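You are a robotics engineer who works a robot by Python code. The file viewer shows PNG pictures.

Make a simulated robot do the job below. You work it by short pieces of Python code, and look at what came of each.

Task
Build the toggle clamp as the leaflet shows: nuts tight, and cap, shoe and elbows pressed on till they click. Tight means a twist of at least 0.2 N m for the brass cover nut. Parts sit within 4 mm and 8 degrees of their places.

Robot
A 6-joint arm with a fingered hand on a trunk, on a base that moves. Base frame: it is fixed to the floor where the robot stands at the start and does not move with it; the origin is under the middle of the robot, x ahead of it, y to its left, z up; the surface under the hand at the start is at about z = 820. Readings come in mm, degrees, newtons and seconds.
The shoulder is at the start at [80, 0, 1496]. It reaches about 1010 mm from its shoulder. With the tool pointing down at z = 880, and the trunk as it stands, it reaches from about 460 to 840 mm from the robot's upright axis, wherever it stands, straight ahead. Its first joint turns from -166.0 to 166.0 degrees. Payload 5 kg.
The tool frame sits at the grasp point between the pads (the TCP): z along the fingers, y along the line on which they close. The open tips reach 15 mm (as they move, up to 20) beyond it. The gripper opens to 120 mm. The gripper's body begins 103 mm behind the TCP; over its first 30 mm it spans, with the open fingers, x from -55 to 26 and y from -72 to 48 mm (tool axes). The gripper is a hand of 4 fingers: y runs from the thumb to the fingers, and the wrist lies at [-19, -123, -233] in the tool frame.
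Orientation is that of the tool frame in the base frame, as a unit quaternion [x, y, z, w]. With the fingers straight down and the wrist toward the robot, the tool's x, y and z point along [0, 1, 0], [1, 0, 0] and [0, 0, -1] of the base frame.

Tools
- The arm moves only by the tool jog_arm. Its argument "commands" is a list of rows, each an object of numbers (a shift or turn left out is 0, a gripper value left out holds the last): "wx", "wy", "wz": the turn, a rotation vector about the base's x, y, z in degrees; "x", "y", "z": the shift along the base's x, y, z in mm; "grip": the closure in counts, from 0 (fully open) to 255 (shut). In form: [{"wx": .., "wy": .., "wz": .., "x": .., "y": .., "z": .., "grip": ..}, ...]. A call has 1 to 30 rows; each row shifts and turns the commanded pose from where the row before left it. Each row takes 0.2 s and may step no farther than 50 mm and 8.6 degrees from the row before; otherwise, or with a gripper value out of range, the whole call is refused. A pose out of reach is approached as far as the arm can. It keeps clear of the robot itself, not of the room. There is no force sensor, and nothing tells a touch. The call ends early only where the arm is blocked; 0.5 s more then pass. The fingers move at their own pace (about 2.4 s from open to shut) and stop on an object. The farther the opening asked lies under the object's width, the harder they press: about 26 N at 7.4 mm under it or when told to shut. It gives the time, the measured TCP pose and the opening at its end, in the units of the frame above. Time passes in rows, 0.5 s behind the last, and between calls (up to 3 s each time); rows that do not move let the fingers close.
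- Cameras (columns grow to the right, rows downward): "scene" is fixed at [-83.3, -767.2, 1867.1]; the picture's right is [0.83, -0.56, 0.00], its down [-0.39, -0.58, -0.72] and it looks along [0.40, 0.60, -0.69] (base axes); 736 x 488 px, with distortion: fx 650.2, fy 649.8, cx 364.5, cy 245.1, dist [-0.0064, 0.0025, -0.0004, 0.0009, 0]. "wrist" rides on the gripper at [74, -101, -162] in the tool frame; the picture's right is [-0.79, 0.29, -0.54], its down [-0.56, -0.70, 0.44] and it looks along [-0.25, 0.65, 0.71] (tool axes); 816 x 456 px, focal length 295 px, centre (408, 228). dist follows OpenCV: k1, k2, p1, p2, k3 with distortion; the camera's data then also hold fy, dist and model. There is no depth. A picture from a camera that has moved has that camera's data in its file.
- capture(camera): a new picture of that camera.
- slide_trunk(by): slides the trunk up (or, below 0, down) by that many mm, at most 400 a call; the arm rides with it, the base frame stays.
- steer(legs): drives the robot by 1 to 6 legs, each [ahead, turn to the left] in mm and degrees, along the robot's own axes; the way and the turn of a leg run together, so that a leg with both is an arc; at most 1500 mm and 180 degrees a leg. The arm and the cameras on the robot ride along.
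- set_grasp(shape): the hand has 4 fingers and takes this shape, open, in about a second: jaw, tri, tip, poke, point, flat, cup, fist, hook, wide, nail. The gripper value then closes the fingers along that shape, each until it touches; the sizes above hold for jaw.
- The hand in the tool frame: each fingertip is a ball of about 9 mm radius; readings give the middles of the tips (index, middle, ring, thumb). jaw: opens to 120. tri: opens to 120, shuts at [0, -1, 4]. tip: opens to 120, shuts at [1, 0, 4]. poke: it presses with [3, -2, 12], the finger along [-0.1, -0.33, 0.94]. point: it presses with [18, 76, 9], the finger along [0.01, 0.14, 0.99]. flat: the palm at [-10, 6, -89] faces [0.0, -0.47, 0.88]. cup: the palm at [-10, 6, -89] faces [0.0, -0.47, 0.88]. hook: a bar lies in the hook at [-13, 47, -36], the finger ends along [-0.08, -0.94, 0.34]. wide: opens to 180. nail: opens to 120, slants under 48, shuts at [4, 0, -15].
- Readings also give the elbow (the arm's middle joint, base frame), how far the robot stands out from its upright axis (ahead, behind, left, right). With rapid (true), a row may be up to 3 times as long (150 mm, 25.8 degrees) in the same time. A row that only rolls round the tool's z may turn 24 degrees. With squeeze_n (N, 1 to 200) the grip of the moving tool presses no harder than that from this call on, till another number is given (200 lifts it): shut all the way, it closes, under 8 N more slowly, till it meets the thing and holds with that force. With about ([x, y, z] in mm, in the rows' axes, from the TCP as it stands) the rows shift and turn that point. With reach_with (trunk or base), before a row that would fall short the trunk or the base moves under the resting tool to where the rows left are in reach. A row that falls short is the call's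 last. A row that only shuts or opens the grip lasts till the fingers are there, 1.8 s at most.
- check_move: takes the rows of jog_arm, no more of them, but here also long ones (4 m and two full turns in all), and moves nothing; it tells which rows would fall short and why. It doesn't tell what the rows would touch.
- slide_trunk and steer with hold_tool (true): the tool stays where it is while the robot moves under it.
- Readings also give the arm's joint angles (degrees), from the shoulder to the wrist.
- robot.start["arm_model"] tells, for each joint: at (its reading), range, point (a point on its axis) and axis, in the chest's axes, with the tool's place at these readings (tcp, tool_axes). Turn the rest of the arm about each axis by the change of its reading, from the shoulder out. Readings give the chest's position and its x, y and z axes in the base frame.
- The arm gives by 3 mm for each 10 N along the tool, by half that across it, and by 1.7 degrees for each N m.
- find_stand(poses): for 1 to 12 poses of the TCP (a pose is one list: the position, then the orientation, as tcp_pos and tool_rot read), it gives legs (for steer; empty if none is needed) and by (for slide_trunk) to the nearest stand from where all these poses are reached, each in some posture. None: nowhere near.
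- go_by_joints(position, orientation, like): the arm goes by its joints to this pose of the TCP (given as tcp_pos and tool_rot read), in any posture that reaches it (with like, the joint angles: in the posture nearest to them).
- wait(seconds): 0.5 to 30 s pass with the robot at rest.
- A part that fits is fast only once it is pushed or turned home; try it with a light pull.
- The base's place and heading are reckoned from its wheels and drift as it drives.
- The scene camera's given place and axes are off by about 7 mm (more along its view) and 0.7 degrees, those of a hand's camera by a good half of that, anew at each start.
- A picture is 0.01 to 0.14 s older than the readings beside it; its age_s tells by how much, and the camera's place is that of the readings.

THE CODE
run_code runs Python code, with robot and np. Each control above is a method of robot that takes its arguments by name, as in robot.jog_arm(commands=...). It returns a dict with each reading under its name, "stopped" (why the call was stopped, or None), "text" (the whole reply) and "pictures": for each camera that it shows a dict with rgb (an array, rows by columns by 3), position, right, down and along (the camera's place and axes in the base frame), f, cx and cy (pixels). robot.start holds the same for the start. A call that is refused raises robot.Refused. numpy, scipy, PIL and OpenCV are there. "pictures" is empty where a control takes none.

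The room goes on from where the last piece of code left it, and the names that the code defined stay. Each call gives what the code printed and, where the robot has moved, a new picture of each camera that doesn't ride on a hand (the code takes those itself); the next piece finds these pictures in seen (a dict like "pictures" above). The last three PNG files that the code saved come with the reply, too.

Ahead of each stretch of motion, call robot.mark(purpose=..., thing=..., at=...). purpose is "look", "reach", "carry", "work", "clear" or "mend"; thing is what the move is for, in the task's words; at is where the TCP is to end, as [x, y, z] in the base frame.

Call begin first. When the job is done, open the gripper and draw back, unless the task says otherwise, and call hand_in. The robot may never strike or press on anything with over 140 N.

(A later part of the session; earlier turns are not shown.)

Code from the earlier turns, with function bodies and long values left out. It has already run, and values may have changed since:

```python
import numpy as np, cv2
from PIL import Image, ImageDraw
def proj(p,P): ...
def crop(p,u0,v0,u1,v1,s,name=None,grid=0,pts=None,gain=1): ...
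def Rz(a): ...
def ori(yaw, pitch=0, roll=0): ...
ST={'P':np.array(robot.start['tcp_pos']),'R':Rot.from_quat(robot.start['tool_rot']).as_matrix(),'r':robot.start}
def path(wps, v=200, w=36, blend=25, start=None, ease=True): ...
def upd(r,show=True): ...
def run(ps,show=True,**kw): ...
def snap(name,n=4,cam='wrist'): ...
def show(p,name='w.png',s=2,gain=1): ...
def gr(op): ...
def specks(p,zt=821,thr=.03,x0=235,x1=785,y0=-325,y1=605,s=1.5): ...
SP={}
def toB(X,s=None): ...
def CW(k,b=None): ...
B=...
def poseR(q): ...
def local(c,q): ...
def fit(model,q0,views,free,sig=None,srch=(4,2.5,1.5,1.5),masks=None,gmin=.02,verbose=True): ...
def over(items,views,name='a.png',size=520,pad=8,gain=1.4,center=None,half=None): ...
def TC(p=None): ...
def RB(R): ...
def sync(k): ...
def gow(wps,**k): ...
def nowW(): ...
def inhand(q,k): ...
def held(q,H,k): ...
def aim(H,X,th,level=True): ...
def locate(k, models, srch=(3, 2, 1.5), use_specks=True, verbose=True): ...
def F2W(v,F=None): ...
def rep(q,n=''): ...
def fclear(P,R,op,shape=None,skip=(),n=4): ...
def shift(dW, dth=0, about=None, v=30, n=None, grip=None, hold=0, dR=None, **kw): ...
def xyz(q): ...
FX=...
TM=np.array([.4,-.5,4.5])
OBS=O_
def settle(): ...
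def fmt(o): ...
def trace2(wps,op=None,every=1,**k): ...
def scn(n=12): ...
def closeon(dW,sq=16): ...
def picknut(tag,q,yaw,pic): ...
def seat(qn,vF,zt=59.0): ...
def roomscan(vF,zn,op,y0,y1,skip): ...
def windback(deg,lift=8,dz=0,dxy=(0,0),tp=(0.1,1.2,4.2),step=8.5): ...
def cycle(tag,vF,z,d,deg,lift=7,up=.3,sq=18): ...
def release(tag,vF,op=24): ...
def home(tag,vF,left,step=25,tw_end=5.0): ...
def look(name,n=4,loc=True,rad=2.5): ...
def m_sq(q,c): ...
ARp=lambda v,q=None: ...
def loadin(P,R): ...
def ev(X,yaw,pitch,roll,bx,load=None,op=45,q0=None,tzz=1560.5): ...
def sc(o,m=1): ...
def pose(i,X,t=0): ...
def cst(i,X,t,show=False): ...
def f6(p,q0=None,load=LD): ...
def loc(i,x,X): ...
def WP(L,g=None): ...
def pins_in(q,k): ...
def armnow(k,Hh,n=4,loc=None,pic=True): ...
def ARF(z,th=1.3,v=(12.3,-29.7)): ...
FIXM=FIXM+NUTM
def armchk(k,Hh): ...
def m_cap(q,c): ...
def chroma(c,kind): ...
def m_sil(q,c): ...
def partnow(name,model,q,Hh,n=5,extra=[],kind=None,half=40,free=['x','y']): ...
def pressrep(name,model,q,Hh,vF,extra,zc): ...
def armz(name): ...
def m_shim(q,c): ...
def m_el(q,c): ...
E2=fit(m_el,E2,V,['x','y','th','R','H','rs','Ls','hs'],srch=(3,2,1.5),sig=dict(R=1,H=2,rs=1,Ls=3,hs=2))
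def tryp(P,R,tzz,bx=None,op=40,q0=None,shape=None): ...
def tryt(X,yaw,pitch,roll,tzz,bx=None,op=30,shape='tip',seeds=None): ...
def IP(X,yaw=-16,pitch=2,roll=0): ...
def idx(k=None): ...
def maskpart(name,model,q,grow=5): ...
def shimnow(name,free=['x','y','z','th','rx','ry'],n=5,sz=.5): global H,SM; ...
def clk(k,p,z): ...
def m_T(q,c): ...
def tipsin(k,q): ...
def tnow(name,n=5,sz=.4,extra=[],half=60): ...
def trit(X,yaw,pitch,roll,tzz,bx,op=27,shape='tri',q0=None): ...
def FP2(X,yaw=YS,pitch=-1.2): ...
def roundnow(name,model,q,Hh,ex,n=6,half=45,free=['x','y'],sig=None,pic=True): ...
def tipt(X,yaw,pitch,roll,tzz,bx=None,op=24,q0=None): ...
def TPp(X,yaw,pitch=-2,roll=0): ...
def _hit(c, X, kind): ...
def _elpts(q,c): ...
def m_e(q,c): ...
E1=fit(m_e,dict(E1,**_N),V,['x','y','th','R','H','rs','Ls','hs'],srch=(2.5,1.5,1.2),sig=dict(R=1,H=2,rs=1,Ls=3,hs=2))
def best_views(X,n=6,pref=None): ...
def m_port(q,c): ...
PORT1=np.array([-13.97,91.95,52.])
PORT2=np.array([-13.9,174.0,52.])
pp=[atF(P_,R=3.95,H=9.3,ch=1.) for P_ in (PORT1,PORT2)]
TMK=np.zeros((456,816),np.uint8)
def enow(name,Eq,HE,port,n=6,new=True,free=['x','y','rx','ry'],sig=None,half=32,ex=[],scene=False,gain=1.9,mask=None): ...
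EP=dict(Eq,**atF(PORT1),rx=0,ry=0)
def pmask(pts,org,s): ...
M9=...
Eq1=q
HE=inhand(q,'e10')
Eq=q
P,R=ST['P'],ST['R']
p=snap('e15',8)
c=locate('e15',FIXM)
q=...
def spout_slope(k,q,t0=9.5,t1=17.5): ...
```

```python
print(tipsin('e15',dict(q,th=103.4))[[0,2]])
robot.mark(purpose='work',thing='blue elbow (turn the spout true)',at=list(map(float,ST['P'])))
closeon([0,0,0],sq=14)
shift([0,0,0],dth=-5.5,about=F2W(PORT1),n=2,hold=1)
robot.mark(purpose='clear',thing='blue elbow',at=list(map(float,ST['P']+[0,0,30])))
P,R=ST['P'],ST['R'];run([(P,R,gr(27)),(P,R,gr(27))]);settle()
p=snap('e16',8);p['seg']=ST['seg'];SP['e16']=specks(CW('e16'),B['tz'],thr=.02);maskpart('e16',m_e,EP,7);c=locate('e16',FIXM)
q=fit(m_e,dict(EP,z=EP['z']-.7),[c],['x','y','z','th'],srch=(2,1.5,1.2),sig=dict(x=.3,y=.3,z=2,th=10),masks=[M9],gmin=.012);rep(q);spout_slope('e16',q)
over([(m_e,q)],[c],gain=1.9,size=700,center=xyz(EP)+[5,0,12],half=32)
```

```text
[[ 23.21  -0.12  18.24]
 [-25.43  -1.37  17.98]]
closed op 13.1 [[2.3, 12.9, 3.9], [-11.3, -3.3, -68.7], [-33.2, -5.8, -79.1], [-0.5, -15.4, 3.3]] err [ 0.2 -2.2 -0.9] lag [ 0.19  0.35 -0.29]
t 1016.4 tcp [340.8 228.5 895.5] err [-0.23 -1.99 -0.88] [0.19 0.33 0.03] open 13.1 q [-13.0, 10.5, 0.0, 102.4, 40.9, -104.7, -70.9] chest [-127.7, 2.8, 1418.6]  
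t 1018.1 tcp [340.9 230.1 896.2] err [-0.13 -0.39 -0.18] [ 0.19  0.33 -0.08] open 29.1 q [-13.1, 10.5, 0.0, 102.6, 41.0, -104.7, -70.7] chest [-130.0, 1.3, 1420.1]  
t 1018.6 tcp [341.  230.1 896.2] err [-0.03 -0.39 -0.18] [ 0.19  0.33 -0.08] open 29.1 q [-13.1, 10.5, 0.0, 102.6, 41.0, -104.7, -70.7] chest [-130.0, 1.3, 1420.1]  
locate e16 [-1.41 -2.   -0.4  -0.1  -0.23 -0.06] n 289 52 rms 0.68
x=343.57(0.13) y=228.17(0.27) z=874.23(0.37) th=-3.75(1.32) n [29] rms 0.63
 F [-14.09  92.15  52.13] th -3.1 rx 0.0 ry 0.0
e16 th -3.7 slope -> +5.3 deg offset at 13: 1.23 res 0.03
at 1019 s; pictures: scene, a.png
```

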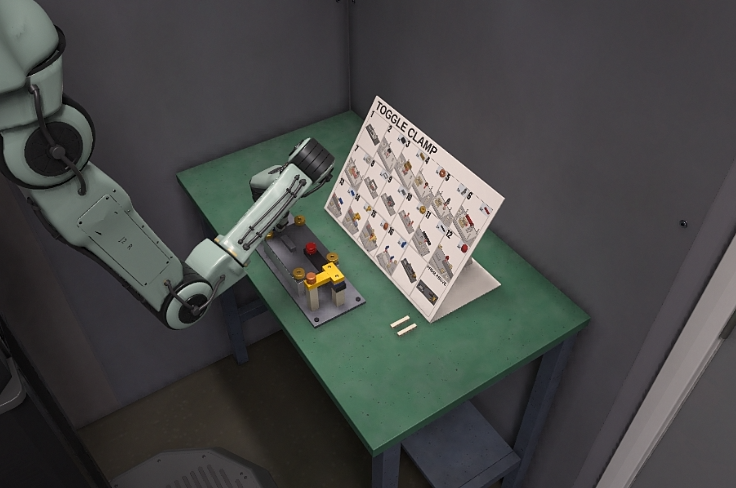

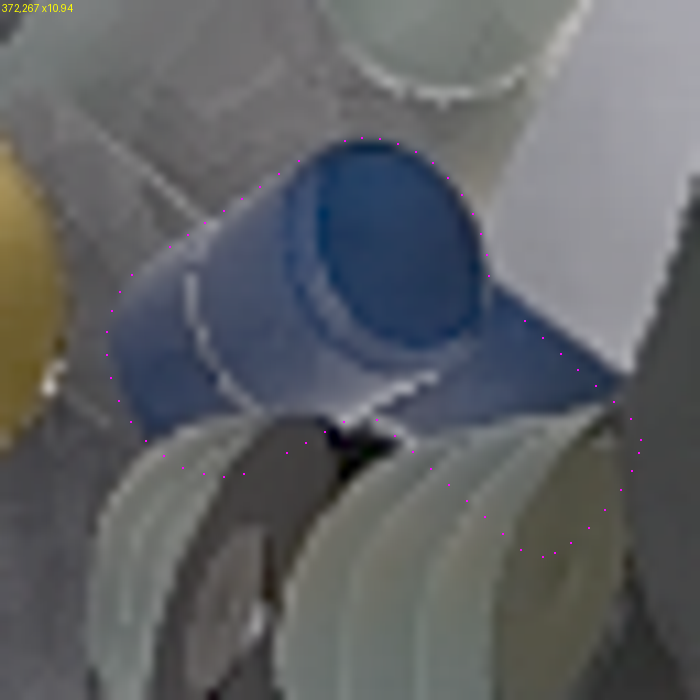

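```python
q=fit(m_e,dict(q,th=2.5),[c],['x','y','z','th'],srch=(1.5,1.2),sig=dict(x=.3,y=.3,z=2,th=10),masks=[M9],gmin=.012);rep(q);spout_slope('e16',q)
over([(m_e,q)],[c],gain=1.9,size=700,center=xyz(EP)+[5,0,12],half=32)
```

```text
x=343.62(0.13) y=228.30(0.27) z=874.07(0.37) th=3.00(0.79) n [30] rms 0.60
 F [-14.04  92.28  51.97] th 3.7 rx 0.0 ry 0.0
e16 th 3.0 slope -> +0.9 deg offset at 13: 0.02 res 0.05
at 1019 s; pictures: a.png
```

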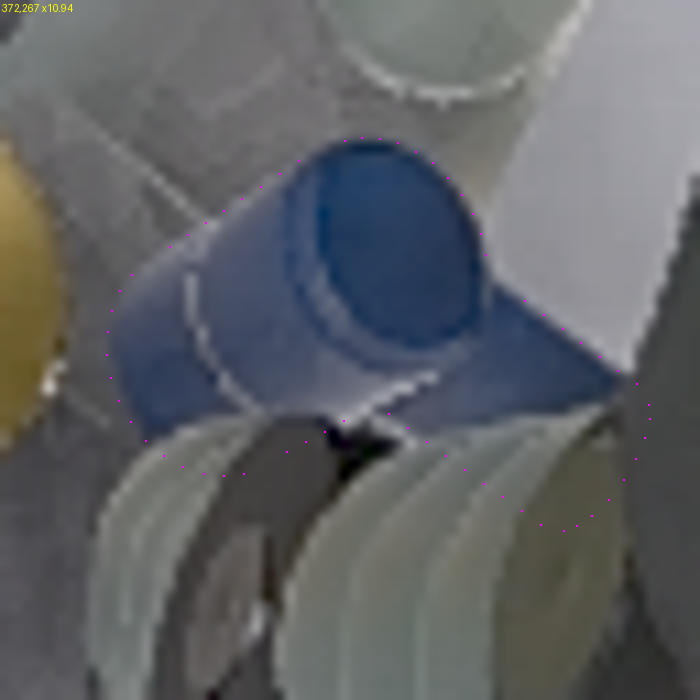

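```python
E1_M=(m_e,dict(q,rx=0,ry=0));OBS['elb1']=('b',-22,8,84,100,75.5)
E2=fit(m_e,dict(E1,x=E2['x'],y=E2['y'],th=-4),[CW(k) for k in ('cv1','sm0','sm1','sm3','sm5')],['x','y','th'],srch=(2.5,1.5,1.2))
for k in ('cv1','sm0','sm1','sm3','sm5','read1'):fit(m_e,E2,[CW(k)],['x','y','th'],srch=(1.5,1.2))
X2=xyz(E2)+[0,0,17]
for al in (-58,-62,-66,-72):
    for ro in (-26,-30,-34,-38):
        yaw=E2['th']-al;s=''
        for tzz in (1330,1270):
            q_,e,o=tipt(X2,yaw,-2,ro,tzz);s+=' | %s e%.0f'%(q_.round(0),e)
        print(al,ro,s,fmt(o),'tab %.0f'%o['table'][0])
ims=[]
for al,ro in ((-62,-32),(-72,-32)):
    R=ori(-al,-2,ro);P=np.array([0,0,17.])-R@np.array(TM);t=TC();cw=dict(t,position=P+R@t['position'],right=R@t['right'],down=R@t['down'],along=R@t['along'])
    qq=dict(E2,x=0,y=0,z=0,th=0);ims.append(crop(CW('e10'),366,255,446,335,7,gain=1.8,pts=proj(cw,m_e(qq,cw['position'])[:,:3])))
M=Image.new('RGB',(1120,560))
for i,im in enumerate(ims):M.paste(im,(i*560,0))
M.save('a.png')
```

```text
x=739.91(0.04) y=376.58(0.03) th=-4.28(0.18) n [57, 51, 53, 53, 53] rms 0.86
x=739.95(0.07) y=376.35(0.08) th=-4.08(0.39) n [56] rms 0.73
x=739.86(0.19) y=376.78(0.11) th=-2.43(0.61) n [50] rms 0.60
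x=739.92(0.09) y=376.49(0.07) th=-4.36(0.36) n [53] rms 0.68
x=739.97(0.11) y=376.63(0.07) th=-4.16(0.42) n [51] rms 0.91
x=739.92(0.10) y=376.68(0.06) th=-4.53(0.33) n [52] rms 0.83
x=740.19(0.13) y=376.74(0.08) th=-3.78(0.40) n [53] rms 0.73
-58 -26  | [-27.  68.   0.   2.  -3. -24. -33.] e19 | [-27.  64.   0.  21.  -3. -39. -34.] e0 leaf 17(wrist) wall 8(fing) tab 83
-58 -30  | [-28.  58.   0.  22.  -8. -33. -32.] e16 | [-28.  60.   0.  28.  -8. -40. -32.] e0 leaf 30(wrist) wall 11(fing) tab 80
-58 -34  | [-29.  58.   0.  22. -14. -31. -28.] e14 | [-29.  58.   0.  31. -13. -40. -30.] e0 leaf 40(wrist) wall 14(fing) tab 76
-58 -38  | [-30.  58.   0.  19. -21. -28. -23.] e31 | [-30.  56.   0.  33. -18. -39. -27.] e0 leaf 49(wrist) wall 17(fing) tab 72
-62 -26  | [-26.  64.   0.  11.   3. -29. -42.] e24 | [-26.  63.   0.  23.   3. -40. -42.] e0 leaf 7(wrist) wall 9(fing) tab 83
-62 -30  | [-27.  58.   0.  22.  -2. -32. -39.] e14 | [-27.  59.   0.  30.  -2. -41. -40.] e0 leaf 19(wrist) wall 12(fing) tab 80
-62 -34  | [-28.  69.   0.   2. -12. -17. -31.] e9 | [-28.  57.   0.  34.  -7. -41. -38.] e0 leaf 30(wrist) wall 15(fing) tab 76
-62 -38  | [-29.  61.   0.  13. -17. -23. -29.] e35 | [-29.  55.   0.  36. -12. -40. -36.] e0 leaf 38(wrist) wall 18(fing) tab 72
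-66 -26  | [-25.  65.   0.  10.  10. -29. -51.] e24 | [-25.  63.   0.  22.   8. -40. -49.] e0 leaf -2(wrist) wall 10(fing) tab 83
-66 -30  | [-26.  58.   0.  22.   4. -33. -47.] e13 | [-26.  59.   0.  30.   4. -42. -47.] e0 leaf 9(wrist) wall 13(fing) tab 80
-66 -34  | [-27.  69.   0.   2.  -2. -15. -44.] e6 | [-27.  56.   0.  35.  -1. -41. -45.] e0 leaf 20(wrist) wall 16(fing) tab 76
-66 -38  | [-28.  64.   0.   7. -11. -19. -38.] e2 | [-28.  54.   0.  38.  -6. -40. -44.] e0 leaf 28(hand) wall 19(fing) tab 72
-72 -26  | [-24.  66.   0.   8.  19. -30. -64.] e26 | [-24.  65.   0.  19.  17. -40. -61.] e0 leaf -13(hand) wall 11(fing) tab 83
-72 -30  | [-25.  58.   0.  22.  12. -34. -59.] e15 | [-25.  59.   0.  30.  12. -42. -58.] e0 leaf -3(hand) wall 15(fing) tab 80
-72 -34  | [-25.  68.   0.   2.  15. -17. -65.] e5 | [-25.  56.   0.  36.   8. -42. -57.] e0 leaf 4(hand) wall 18(fing) tab 76
-72 -38  | [-26.  59.   0.  17.   6. -24. -58.] e0 | [-26.  53.   0.  40.   4. -41. -55.] e0 leaf 11(hand) wall 22(fing) tab 72
at 1019 s; pictures: a.png
```

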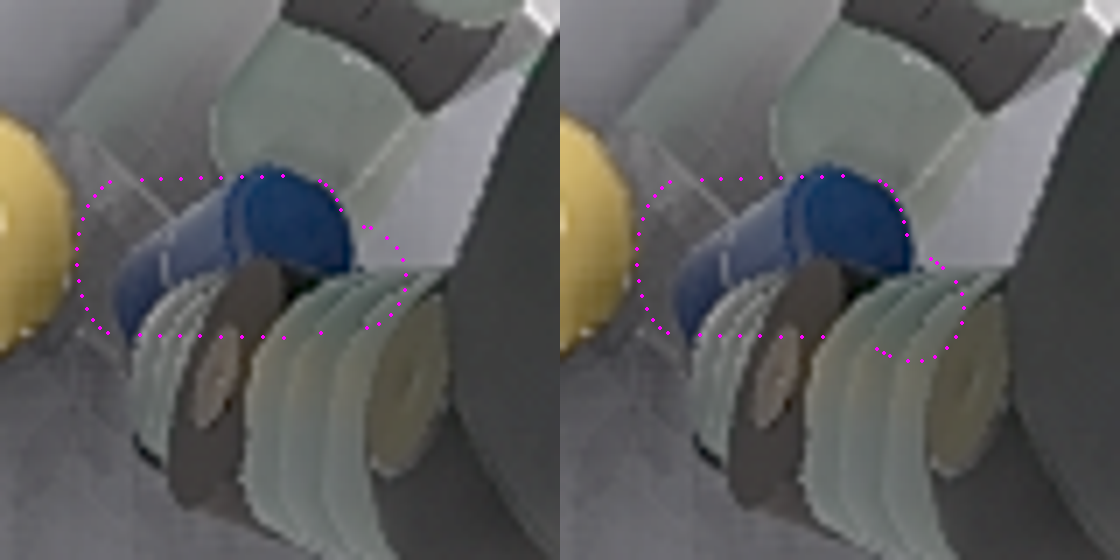

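```python
AL=-62.;RO=-32.;Y2=E2['th']-AL;G2=xyz(E2)+[0,0,12.5]
for tzz in (1270,1300,1330):
    q2,e2,o2=tipt(F2W(PORT2+[0,0,12.5]),FX['th']-AL,-2,RO,tzz);q3,e3,o3=tipt(G2,Y2,-2,RO,tzz);print(tzz,q2.round(0),'e%.0f'%e2,'tab %.0f'%o2['table'][0],'|',q3.round(0),'e%.0f'%e3,fmt(o3))
P_,R_=TPp(F2W(PORT2+[0,0,11]),FX['th']-AL,-2,RO);print(fclear(P_,R_,26,'tip',skip=('port2',)))
sync('e16');P,R=nowW()
W=[(P+[0,0,28],R),TPp([430,320,935],78,-2,-16),TPp([545,385,915],Y2,-2,RO)]
ps=trace2(W,op=28,v=[60,200,200],every=2)
```

```text
1270 [-47.   6.   0. 131. -15. -90. -32.] e0 tab 125 | [-27.  58.   0.  31.  -5. -40. -39.] e0 leaf 23(wrist) wall 13(fing)
1300 [-47.   3.   0. 129. -15. -85. -30.] e0 tab 125 | [-27.  64.   0.  13.  -6. -28. -37.] e0 leaf 23(wrist) wall 13(fing)
1330 [-47.   1.   0. 126. -15. -79. -29.] e0 tab 125 | [-27.  58.   0.  22.  -5. -31. -38.] e14 leaf 24(hand) wall 13(fing)
[(2.2, 'thb2', 'cyl'), (42.3, 'thb1', 'elb1'), (46.2, 'thb2', 'base'), (50.6, 'thb2', 'port1')]
sync [-0.77  0.34  0.76] [-0.03  0.34 -0.08]
0 [343. 229. 901.] [ -13.   11.    0.  103.   41. -105.  -70.] e0 leaf 148(fing) wall 321(fing) 
2 [346. 231. 920.] [ -13.   12.    0.  105.   41. -107.  -68.] e0 leaf 156(fing) wall 318(fing) 
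4 [379. 267. 931.] [-18.  12.   0. 107.  34. -97. -62.] e0 leaf 136(fing) wall 280(fing) 
6 [425. 314. 937.] [-26.  14.   0. 105.  22. -84. -54.] e0 leaf 111(fing) wall 231(fing) 
8 [480. 350. 930.] [-32.  18.   0.  97.   7. -71. -44.] e0 leaf 81(fing) wall 193(fing) 
10 [534. 381. 921.] [-37.  24.   0.  84.  -9. -60. -31.] e0 leaf 82(fing) wall 159(hand) 
11 [543. 386. 919.] [-38.  25.   0.  81. -13. -58. -28.] e0 leaf 86(fing) wall 151(hand)
at 1019 s; pictures: none, as the robot has not moved
```

```python
print(ST['r']['t'],ST['Pm'],ST['P'],ST['shape'])
robot.mark(purpose='reach',thing='second blue elbow',at=list(map(float,toB(TPp(G2,Y2,-2,RO)[0]))))
gow(W,op=28,v=[60,200,200])
r=robot.slide_trunk(by=-145,hold_tool=True);upd(r)
c=look('f0',rad=4);sync('f0');show(c,'w.png',2,gain=1.2)
fit(m_e,E2,[c],['x','y','th'],srch=(2.5,1.5,1.2));
```

```text
1018.6 [341.  230.1 896.2] [340.25 230.83 897.13] tip
sim rows 12 ikerr 0.0 {'leaf': (77, 'fing', 9), 'wall': (151, 'hand', 11), 'table': (152, 'hand', 0), 'q2': (36, 'col', 0)} q [-37.71  25.04   0.    80.69 -12.55 -58.23 -28.48]
t 1021.5 tcp [540.9 389.1 919.4] err [0.83 0.15 0.14] [ 0.15 -0.11 -0.05] open 29.2 q [-37.7, 24.9, 0.0, 81.0, -12.4, -58.3, -28.5] chest [-130.0, 1.2, 1420.1]  
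t 1024.1 tcp [540.8 389.4 919.7] err [0.73 0.45 0.44] [ 0.19 -0.24  0.09] open 29.2 q [-37.7, 31.9, 0.0, 94.9, -10.7, -78.5, -33.0] chest [-128.3, 0.3, 1274.6]  
obs {'f0': 103} rms 0.60
  f0 [-0.39  0.77 -0.47 -0.03  0.01 -0.  ]
 seg 11 [ 2.99 -2.3  -0.21 -0.1 ]
sync [ 0.37 -1.05  1.22] [ 0.16 -0.27  0.12]
x=741.10(2.02) y=376.53(0.96) th=-4.28(10.00) n [3] rms 0.05
at 1024 s; pictures: scene, w.png
```

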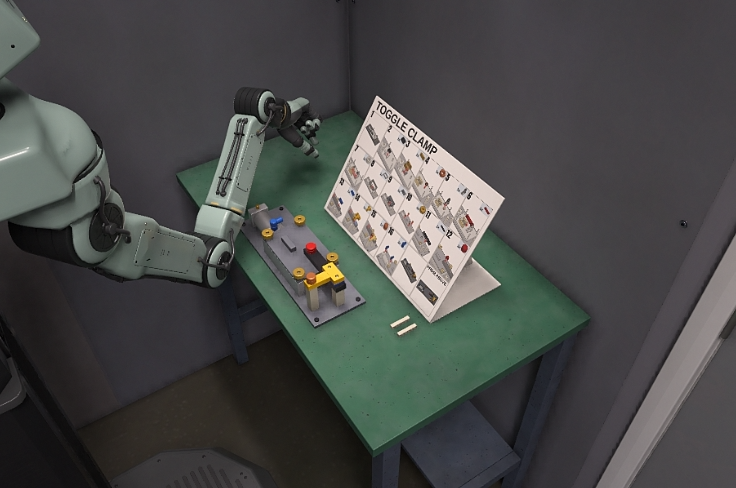

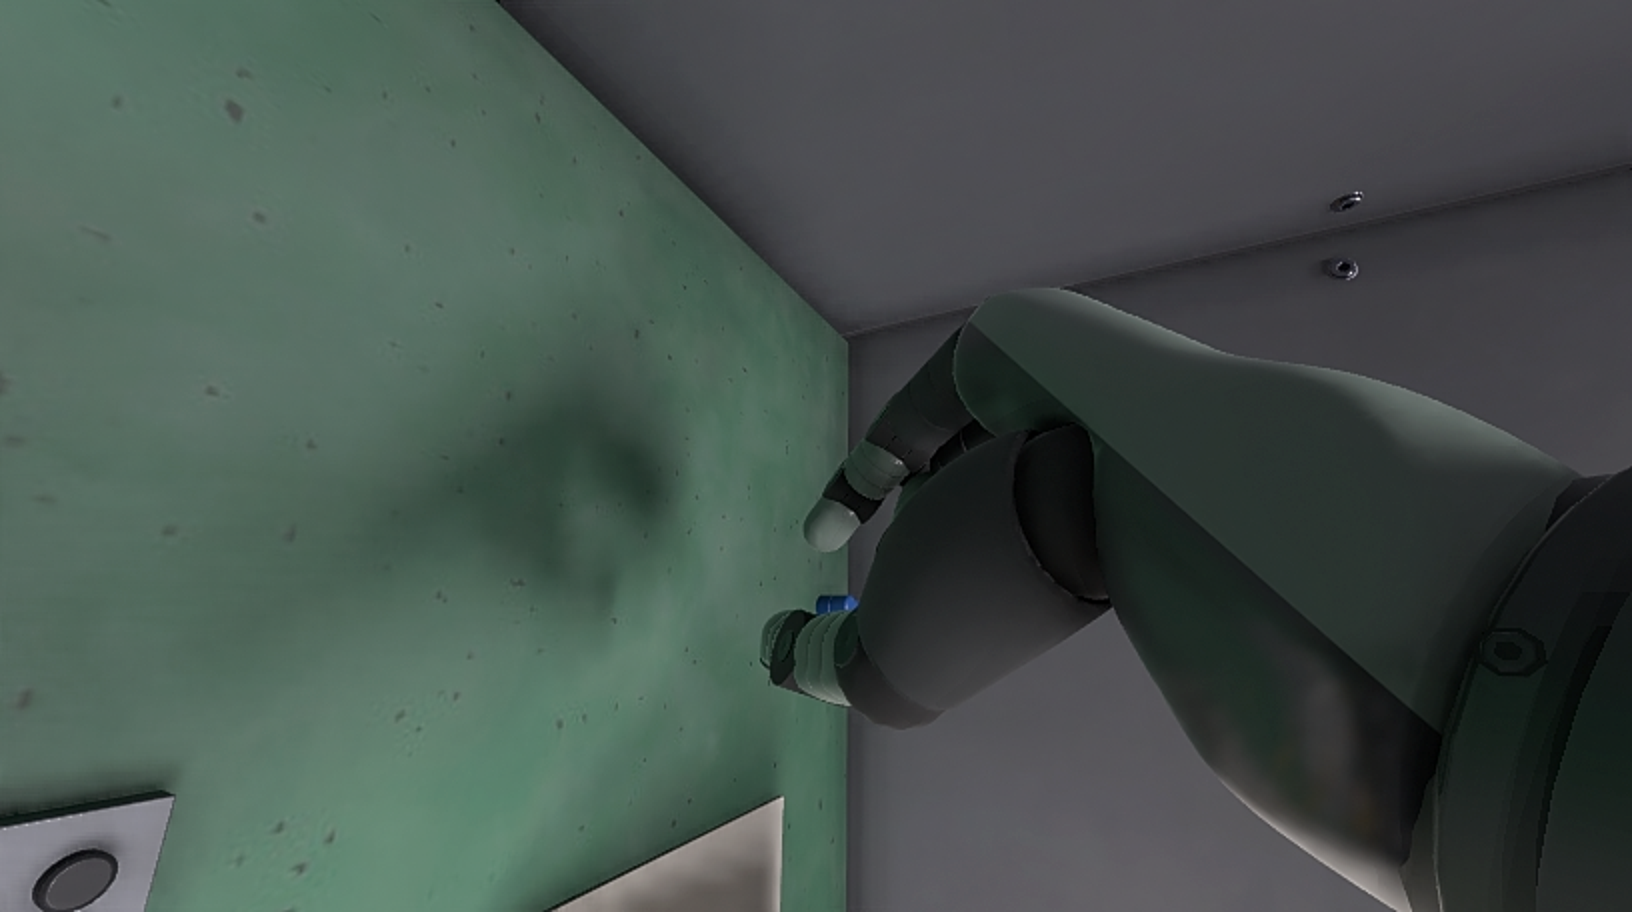

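```python
S=scn(24);q=fit(m_e,dict(E1_M[1],th=FX['th']+2),[chroma(S,'blue')],['x','y','th'],srch=(1.5,1.2),sig=dict(x=1,y=1,th=10));rep(q)
over([(m_e,q)],[S],'b.png',gain=1.3,size=600,half=14)
W=[TPp(G2+[-60,10,48],Y2,-2,RO),TPp(G2+[-4,1.5,21],Y2,-2,RO)]
gow(W,op=30,v=[170,80],hold=1)
c=look('f1',rad=3);sync('f1');q=fit(m_e,E2,[c],['x','y','th'],srch=(2.5,1.5,1.2),sig=dict(th=.5));print(ST['r']['fingertips']);print(tipsin('f1',dict(q,th=Y2))[[0,2]])
over([(m_e,q)],[c],gain=1.5,size=700,pad=35)
```

```text
x=343.98(0.24) y=226.96(0.33) th=7.87(1.46) n [46] rms 0.81
 F [-13.67  90.94  51.97] th 8.6 rx 0.0 ry 0.0
sim rows 11 ikerr 0.0 {'leaf': (31, 'hand', 9), 'wall': (17, 'fing', 9), 'table': (94, 'hand', 9), 'q2': (58, 'col', 0)} q [-27.81  56.16   0.    37.49  -4.56 -44.81 -38.53]
t 1026.4 tcp [731.2 382.5 856.6] err [ 0.3   0.16 -3.19] [-0.07  0.33 -0.14] open 29.2 q [-27.9, 56.7, 0.0, 36.1, -4.8, -44.4, -38.2] chest [-128.3, 0.4, 1274.7]  
obs {'f1': 41} rms 0.60
  f1 [ 0.53  0.89 -0.6  -0.13  0.09 -0.06]
 seg 11 [ 2.99 -2.3  -0.21 -0.1 ]
sync [-1.08  0.14 -1.04] [-0.23  0.34 -0.21]
x=740.19(0.13) y=376.57(0.06) th=-4.52(0.36) n [44] rms 0.66
[[1.0, 22.7, 4.6], [-11.0, -4.6, -56.8], [-32.5, -8.4, -65.7], [0.2, -24.6, 3.2]]
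[[ 21.71   5.79  32.71]
 [-25.62   6.03  32.98]]
at 1026 s; pictures: scene, b.png, a.png
```

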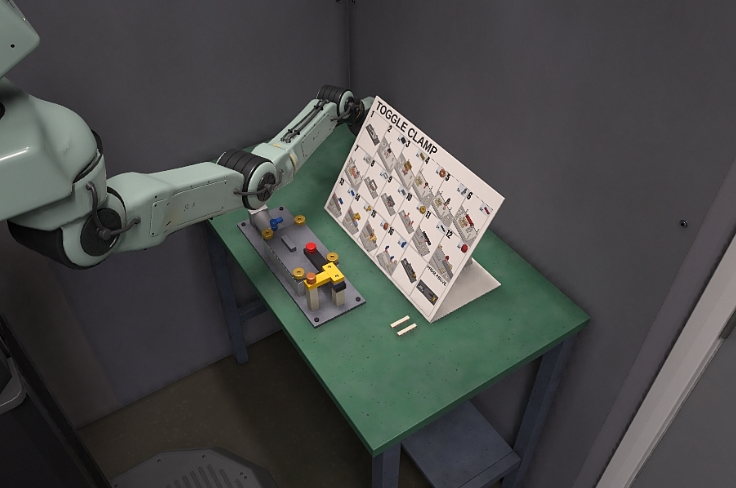

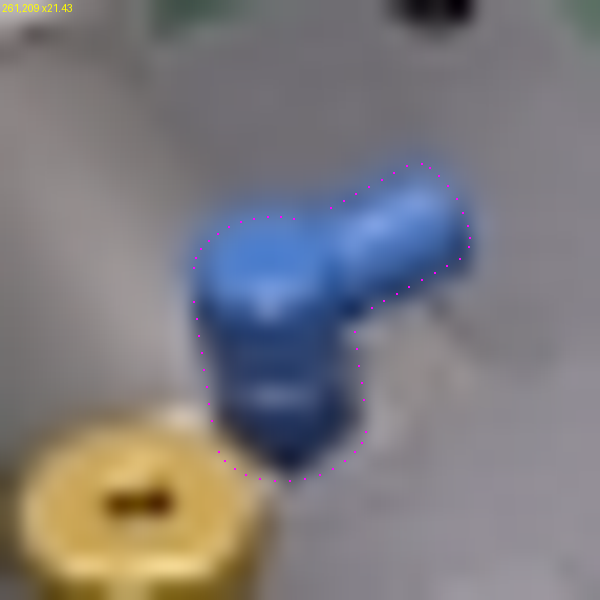

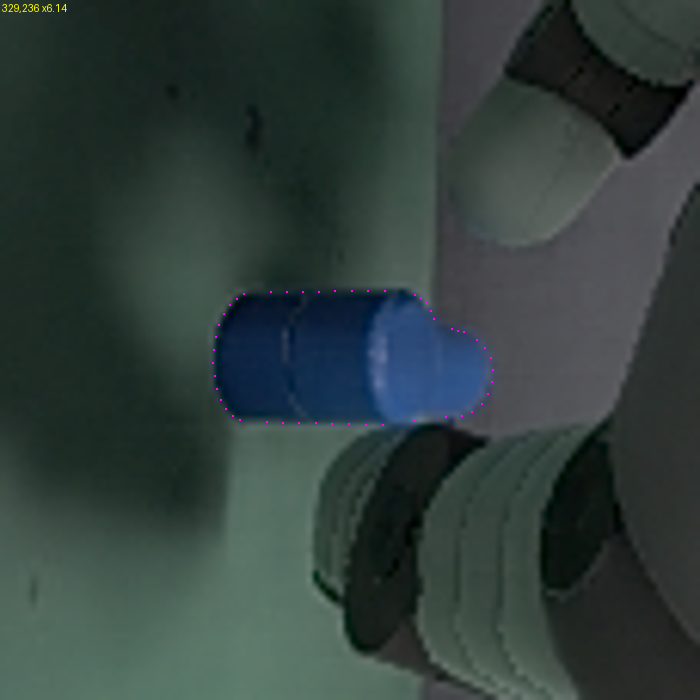

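```python
E2.update(x=(E2['x']+q['x'])/2,y=(E2['y']+q['y'])/2)
P,R=nowW();dW=Rz(Y2)@[1.55,-5.9,0]
run(path([(toB(P+dW*.9+[0,0,-7]),RB(R)),(toB(P+dW+[0,0,-20.2]),RB(R))],v=[35,30]));
c=look('f2',rad=2);q=fit(m_e,E2,[c],['x','y','th'],srch=(2,1.5,1.2),sig=dict(th=.5));print(tipsin('f2',dict(q,th=Y2))[[0,2]])
over([(m_e,q)],[c],gain=1.5,size=700,pad=25)
```

```text
t 1027.9 tcp [736.4 381.1 837. ] err [ 0.76  0.45 -1.55] [ 0.12 -0.15  0.05] open 29.2 q [-27.5, 59.6, 0.0, 26.7, -5.0, -37.7, -38.0] chest [-128.3, 0.3, 1274.7]  
obs {'f2': 38} rms 0.60
  f2 [-0.24  0.88 -2.34 -0.03  0.08 -0.03]
 seg 11 [ 2.99 -2.3  -0.21 -0.1 ]
x=740.18(0.14) y=376.76(0.06) th=-4.16(0.38) n [34] rms 0.53
[[ 23.52  -1.21  12.85]
 [-23.81  -0.99  13.03]]
at 1028 s; pictures: scene, a.png
```

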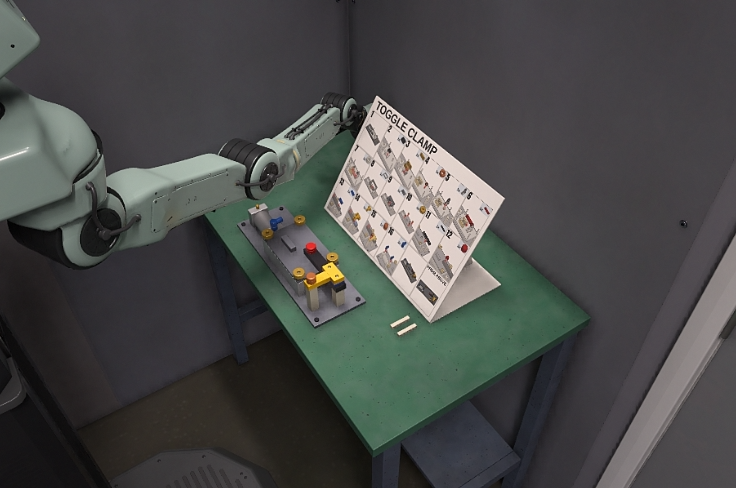

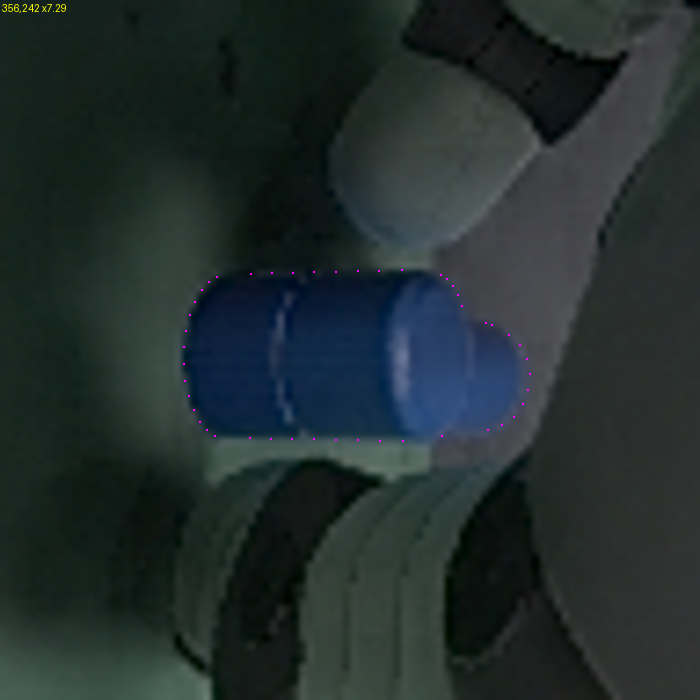

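```python
E2.update(x=q['x'],y=q['y'],th=q['th'])
shift(Rz(Y2)@[-.2,1.0,-.2],n=1)
closeon([0,0,0],sq=10);settle()
c=look('f3',rad=2,n=6);print(ST['r']['fingertips'])
q=fit(m_e,E2,[c],['x','y','th'],srch=(2,1.5,1.2),sig=dict(th=5),masks=[TMK],gmin=.012);print(tipsin('f3',dict(q,th=Y2))[[0,2]],inhand(q,'f3')[0])
over([(m_e,q)],[c],gain=1.7,size=800,pad=20)
```

```text
t 1028.3 tcp [736.1 382.8 837.7] err [ 1.41  1.78 -0.65] [ 0.13 -0.    0.18] open 29.2 q [-27.5, 59.4, 0.0, 27.0, -5.0, -37.9, -37.9] chest [-128.3, 0.3, 1274.7]  
closed op 14.8 [[3.1, 12.4, 3.8], [-11.3, -3.4, -69.4], [-33.2, -6.3, -78.0], [-0.2, -16.9, 3.0]] err [ 1.4  1.8 -0.5] lag [ 0.05 -0.01  0.01]
t 1031.2 tcp [736.1 382.8 837.8] err [ 1.41  1.78 -0.55] [ 0.05 -0.01  0.01] open 14.8 q [-27.5, 59.4, 0.0, 27.0, -5.0, -37.9, -37.9] chest [-128.3, 0.3, 1274.7]  
obs {'f3': 45} rms 0.60
  f3 [-0.09 -0.55 -0.83 -0.02 -0.    0.06]
 seg 11 [ 2.99 -2.3  -0.21 -0.1 ]
[[3.1, 12.4, 3.8], [-11.3, -3.4, -69.4], [-33.2, -4.8, -78.0], [-0.2, -16.9, 3.0]]
x=740.48(0.16) y=377.07(0.08) th=-3.59(0.65) n [26] rms 0.42
[[ 13.11   2.17  12.09]
 [-16.26  -0.13  13.61]] [ 7.39 -1.07 14.89]
at 1031 s; pictures: scene, a.png
```

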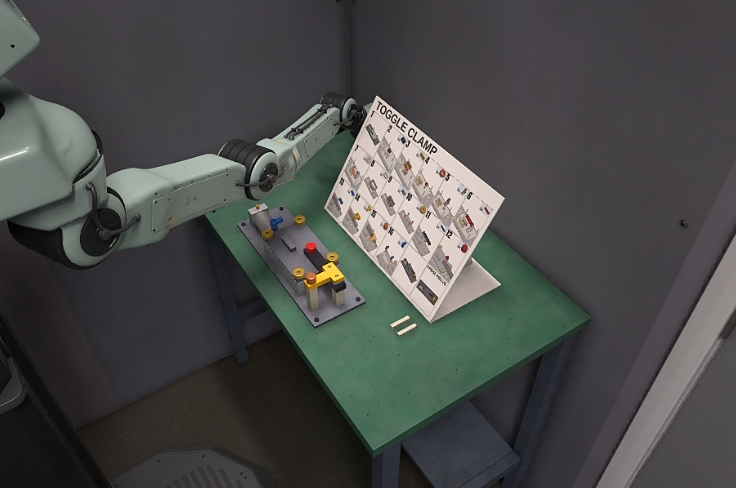

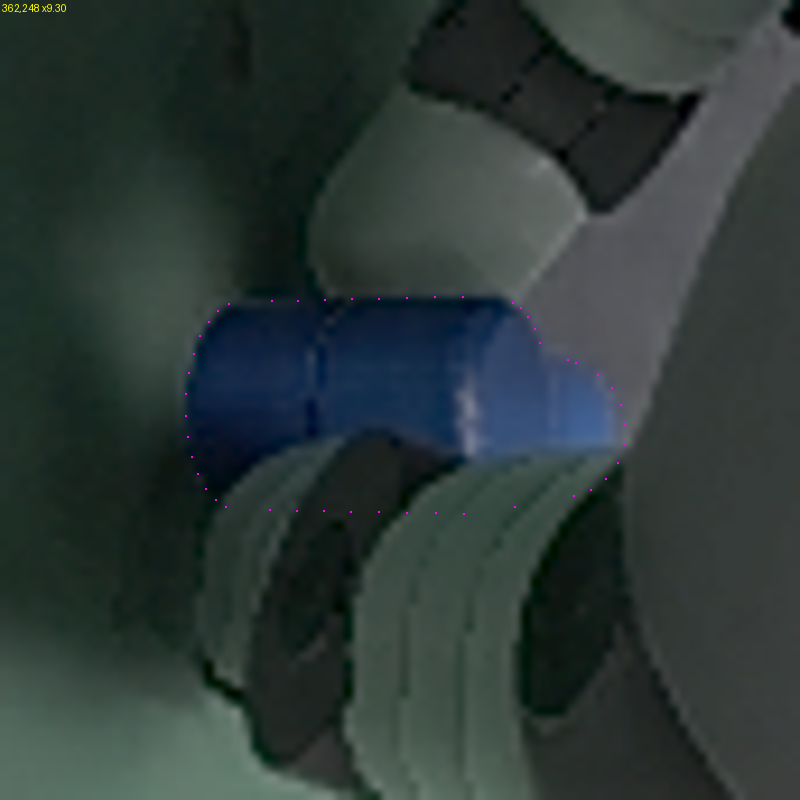

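```python
E2q=q;H2=inhand(q,'f3');sync('f3');P,R=nowW()
Pt,Rt=aim(H2,F2W(PORT2+[0,0,19]),FX['th'])
robot.mark(purpose='carry',thing='second blue elbow',at=list(map(float,toB(Pt+[0,0,-19]))))
gow([(P+[-1,0,9],R),(P+[-25,4,26],R)],op=16,v=[35,80])
c=look('f4',rad=2,n=6);q0=held(E2q,H2,'f4')
q=fit(m_e,q0,[c],['x','y','th','rx','ry'],srch=(2,1.5,1.2),sig=dict(x=.7,y=.7,th=4,rx=3,ry=3),masks=[TMK],gmin=.012);print(inhand(q,'f4')[0],q0['th'],ST['r']['fingertips'])
over([(m_e,q)],[c],gain=1.7,size=700,pad=20)
W=[(np.array([560,388,900.]),Rt),(Pt+[45,22,10],Rt),(Pt,Rt)]
ps=trace2(W,op=16,v=[170,190,70],every=2)
```

```text
sync [1.29 0.25 0.47] [ 0.1  -0.11  0.06]
sim rows 5 ikerr 0.0 {'leaf': (24, 'wrist', 0), 'wall': (12, 'fing', 0), 'table': (75, 'hand', 0), 'q2': (77, 'col', 4)} q [-28.85  51.96   0.    46.97  -5.34 -50.44 -37.58]
t 1032.6 tcp [710.6 385.4 863.8] err [-0.37  0.18 -1.02] [-0.05  0.1  -0.05] open 14.7 q [-28.8, 51.9, 0.0, 46.8, -5.2, -50.1, -37.7] chest [-128.3, 0.4, 1274.7]  
obs {'f4': 57} rms 0.60
  f4 [ 0.59  0.55 -0.51 -0.02  0.03 -0.08]
 seg 11 [ 2.99 -2.3  -0.21 -0.1 ]
x=714.99(0.37) y=381.01(0.16) th=-3.20(0.79) rx=0.47(0.73) ry=-0.33(1.84) n [26] rms 0.39
[ 7.37 -0.99 14.9 ] -3.569889402656555 [[3.1, 12.4, 3.8], [-11.3, -3.4, -69.4], [-33.2, -4.8, -78.0], [-0.2, -16.9, 3.0]]
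0 [703. 383. 867.] [-29.  50.   0.  52.  -5. -53. -38.] e0 leaf 44(hand) wall 48(fing) 
2 [643. 385. 881.] [-32.  41.   0.  71.  -6. -64. -37.] e0 leaf 69(hand) wall 109(fing) 
4 [579. 387. 896.] [-35.  34.   0.  87.  -7. -73. -36.] e0 leaf 83(fing) wall 152(hand) 
6 [510. 372. 906.] [-38.  27.   0. 102.  -9. -81. -35.] e0 leaf 81(fing) wall 167(hand) 
8 [440. 350. 914.] [-41.  20.   0. 116. -11. -88. -34.] e0 leaf 106(fing) wall 190(hand) 
10 [383. 330. 918.] [-45.  14.   0. 126. -14. -92. -33.] e0 leaf 142(fing) wall 209(hand) 
12 [358. 318. 913.] [-46.  10.   0. 130. -15. -93. -32.] e0 leaf 154(fing) wall 221(hand) 
14 [344. 311. 910.] [-47.   8.   0. 132. -16. -93. -31.] e0 leaf 162(fing) wall 228(hand)
at 1033 s; pictures: scene, a.png
```

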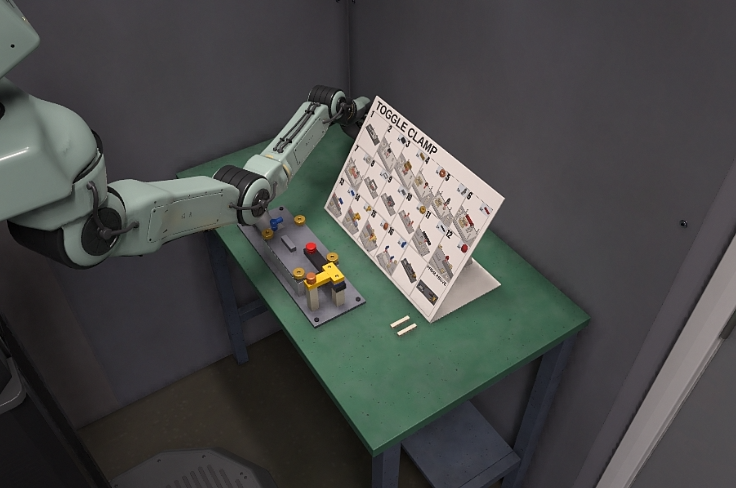

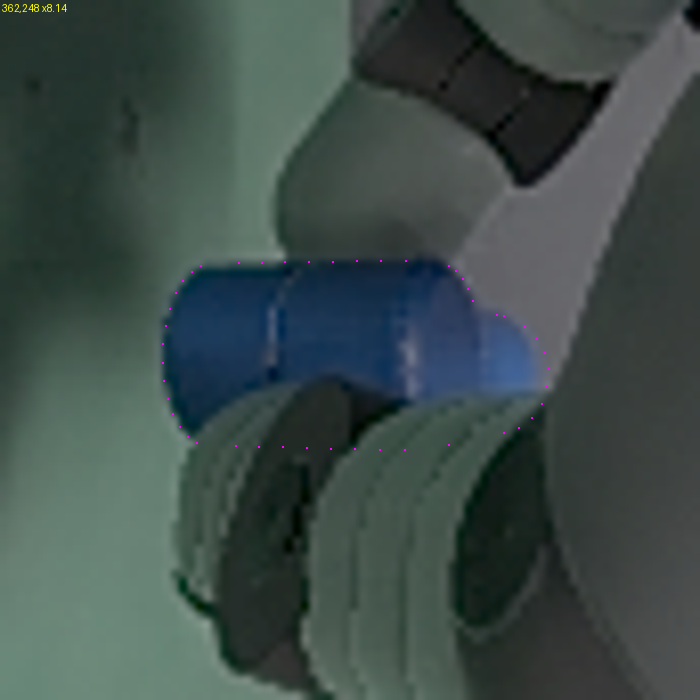

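```python
gow(W,op=16,v=[170,190,70],hold=1)
c=look('f5',rad=3,n=8);show(c,'w.png',2,gain=1.2)
```

```text
sim rows 16 ikerr 0.0 {'leaf': (44, 'hand', 0), 'wall': (48, 'fing', 0), 'table': (91, 'fore', 6), 'q2': (33, 'col', 14)} q [-47.26   8.21   0.   132.07 -15.64 -93.37 -31.35]
t 1036.1 tcp [340.6 312.9 908.2] err [ 0.32 -0.59 -1.69] [-0.09 -0.19 -0.1 ] open 14.2 q [-47.4, 7.9, 0.0, 132.0, -16.0, -92.9, -31.2] chest [-128.3, 0.2, 1274.7]  
obs {'f5': 66} rms 0.60
  f5 [ 0.25 -0.02 -1.18  0.02  0.15 -0.01]
 seg 11 [ 2.99 -2.3  -0.21 -0.1 ]
at 1036 s; pictures: scene, w.png
```

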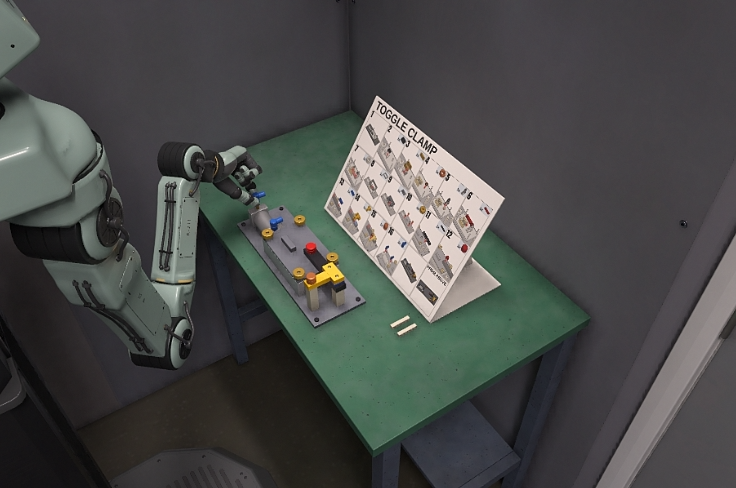

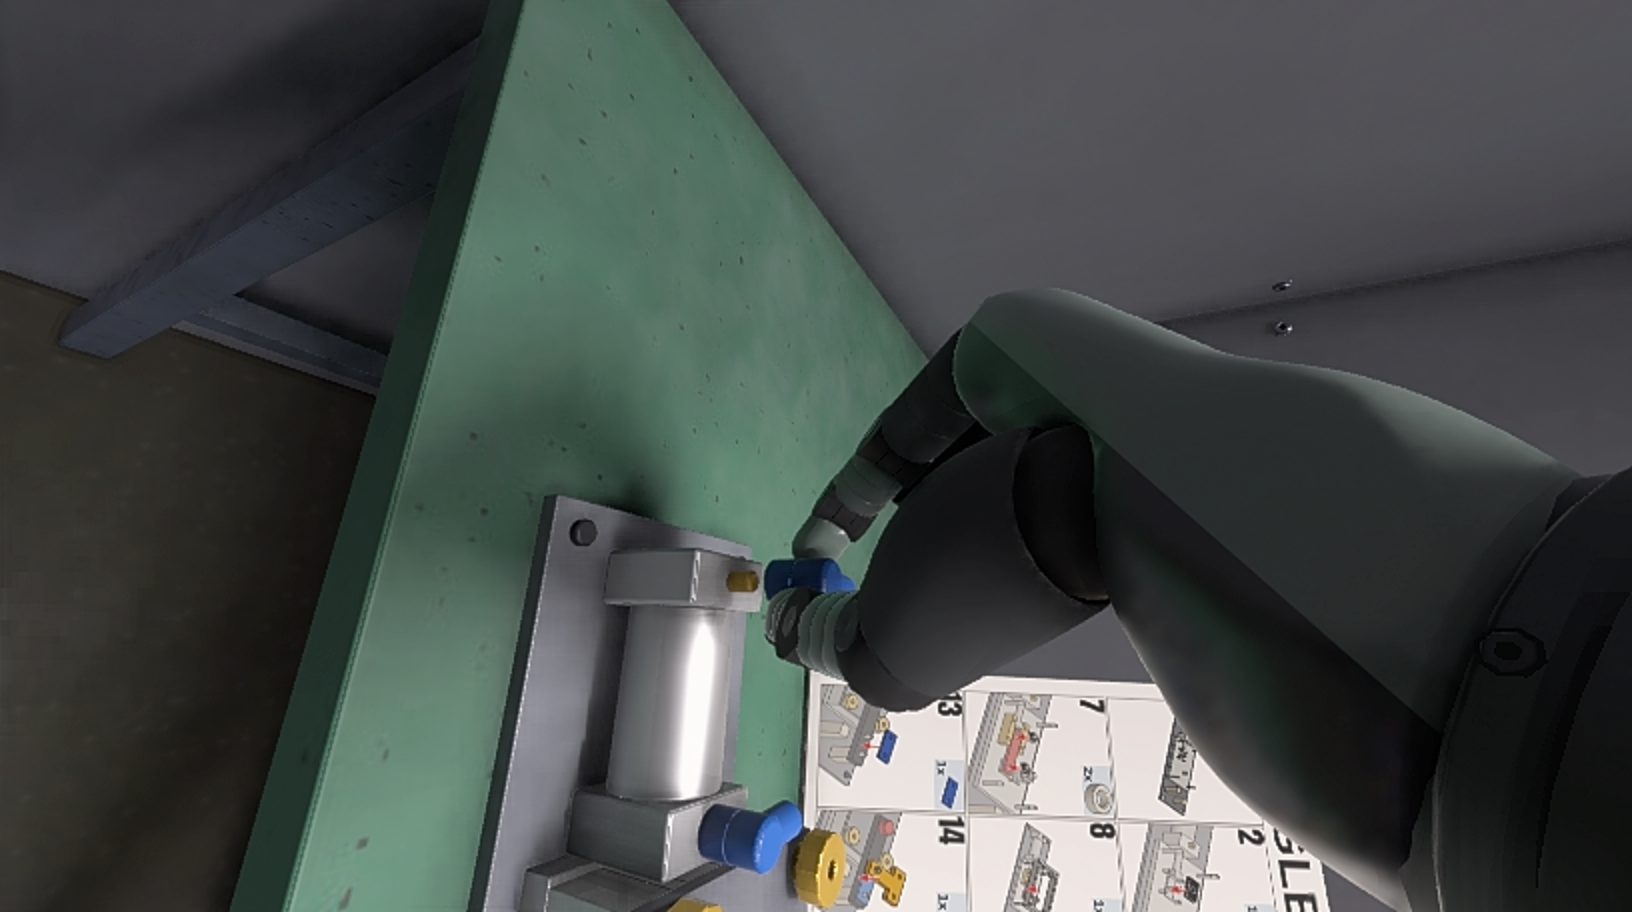

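```python
PM=(m_sil,pp[1]);maskpart('f5',m_e,held(E2q,H2,'f5'),5)
c=locate('f5',FIXM+[PM])
for th0 in (2,6):
    q1=fit(m_e,dict(E1_M[1],th=th0),[c],['x','y','z','th'],srch=(2.5,1.5,1.2),sig=dict(x=.5,y=.5,z=.7,th=10));rep(q1,'elbow1')
qp=fit(m_sil,pp[1],[c],['x','y'],srch=(1.5,1.2),masks=[np.zeros((456,816),np.uint8)]);rep(qp,'port')
q0=held(E2q,H2,'f5');rep(q0,'held')
q=fit(m_e,q0,[c],['x','y','th','rx','ry'],srch=(2,1.5,1.2),sig=dict(x=.7,y=.7,th=4,rx=3,ry=3),masks=[TMK],gmin=.012);rep(q,'seen');print(inhand(q,'f5')[0],ST['r']['fingertips'])
over([(m_e,q1)],[c],'a.png',gain=1.4,size=700,pad=8)
S=scn(24)
over([(m_e,q),PM,(m_e,q1)],[c,S],'b.png',gain=1.5,size=750,center=xyz(q),half=38)
```

```text
locate f5 [ 0.49  0.04 -0.84  0.01  0.09  0.02] n 239 71 rms 0.57
x=344.19(0.34) y=227.82(0.13) z=874.06(0.23) th=4.89(0.40) n [48] rms 0.77
elbow1 F [-13.47  91.8   51.95] th 5.6 rx 0.0 ry 0.0
x=343.82(0.34) y=227.96(0.13) z=874.40(0.23) th=6.05(0.39) n [49] rms 0.70
elbow1 F [-13.84  91.94  52.3 ] th 6.7 rx 0.0 ry 0.0
x=344.75(0.11) y=309.77(0.06) n [46] rms 0.68
port F [-13.88 173.75  52.  ] th 0.0 rx 0.0 ry 0.0
held F [-13.17 173.29  70.38] th -0.1 rx -0.1 ry -0.2
x=345.31(0.39) y=309.79(0.17) th=-5.56(1.02) rx=0.12(0.86) ry=-0.99(1.98) n [27] rms 0.59
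seen F [-13.32 173.78  70.38] th -4.9 rx 0.1 ry -1.0
[ 7.71 -0.72 14.7 ] [[2.0, 12.9, 4.9], [-11.3, -3.4, -69.4], [-33.2, -4.8, -78.0], [1.0, -16.8, 3.1]]
at 1036 s; pictures: a.png, b.png
```

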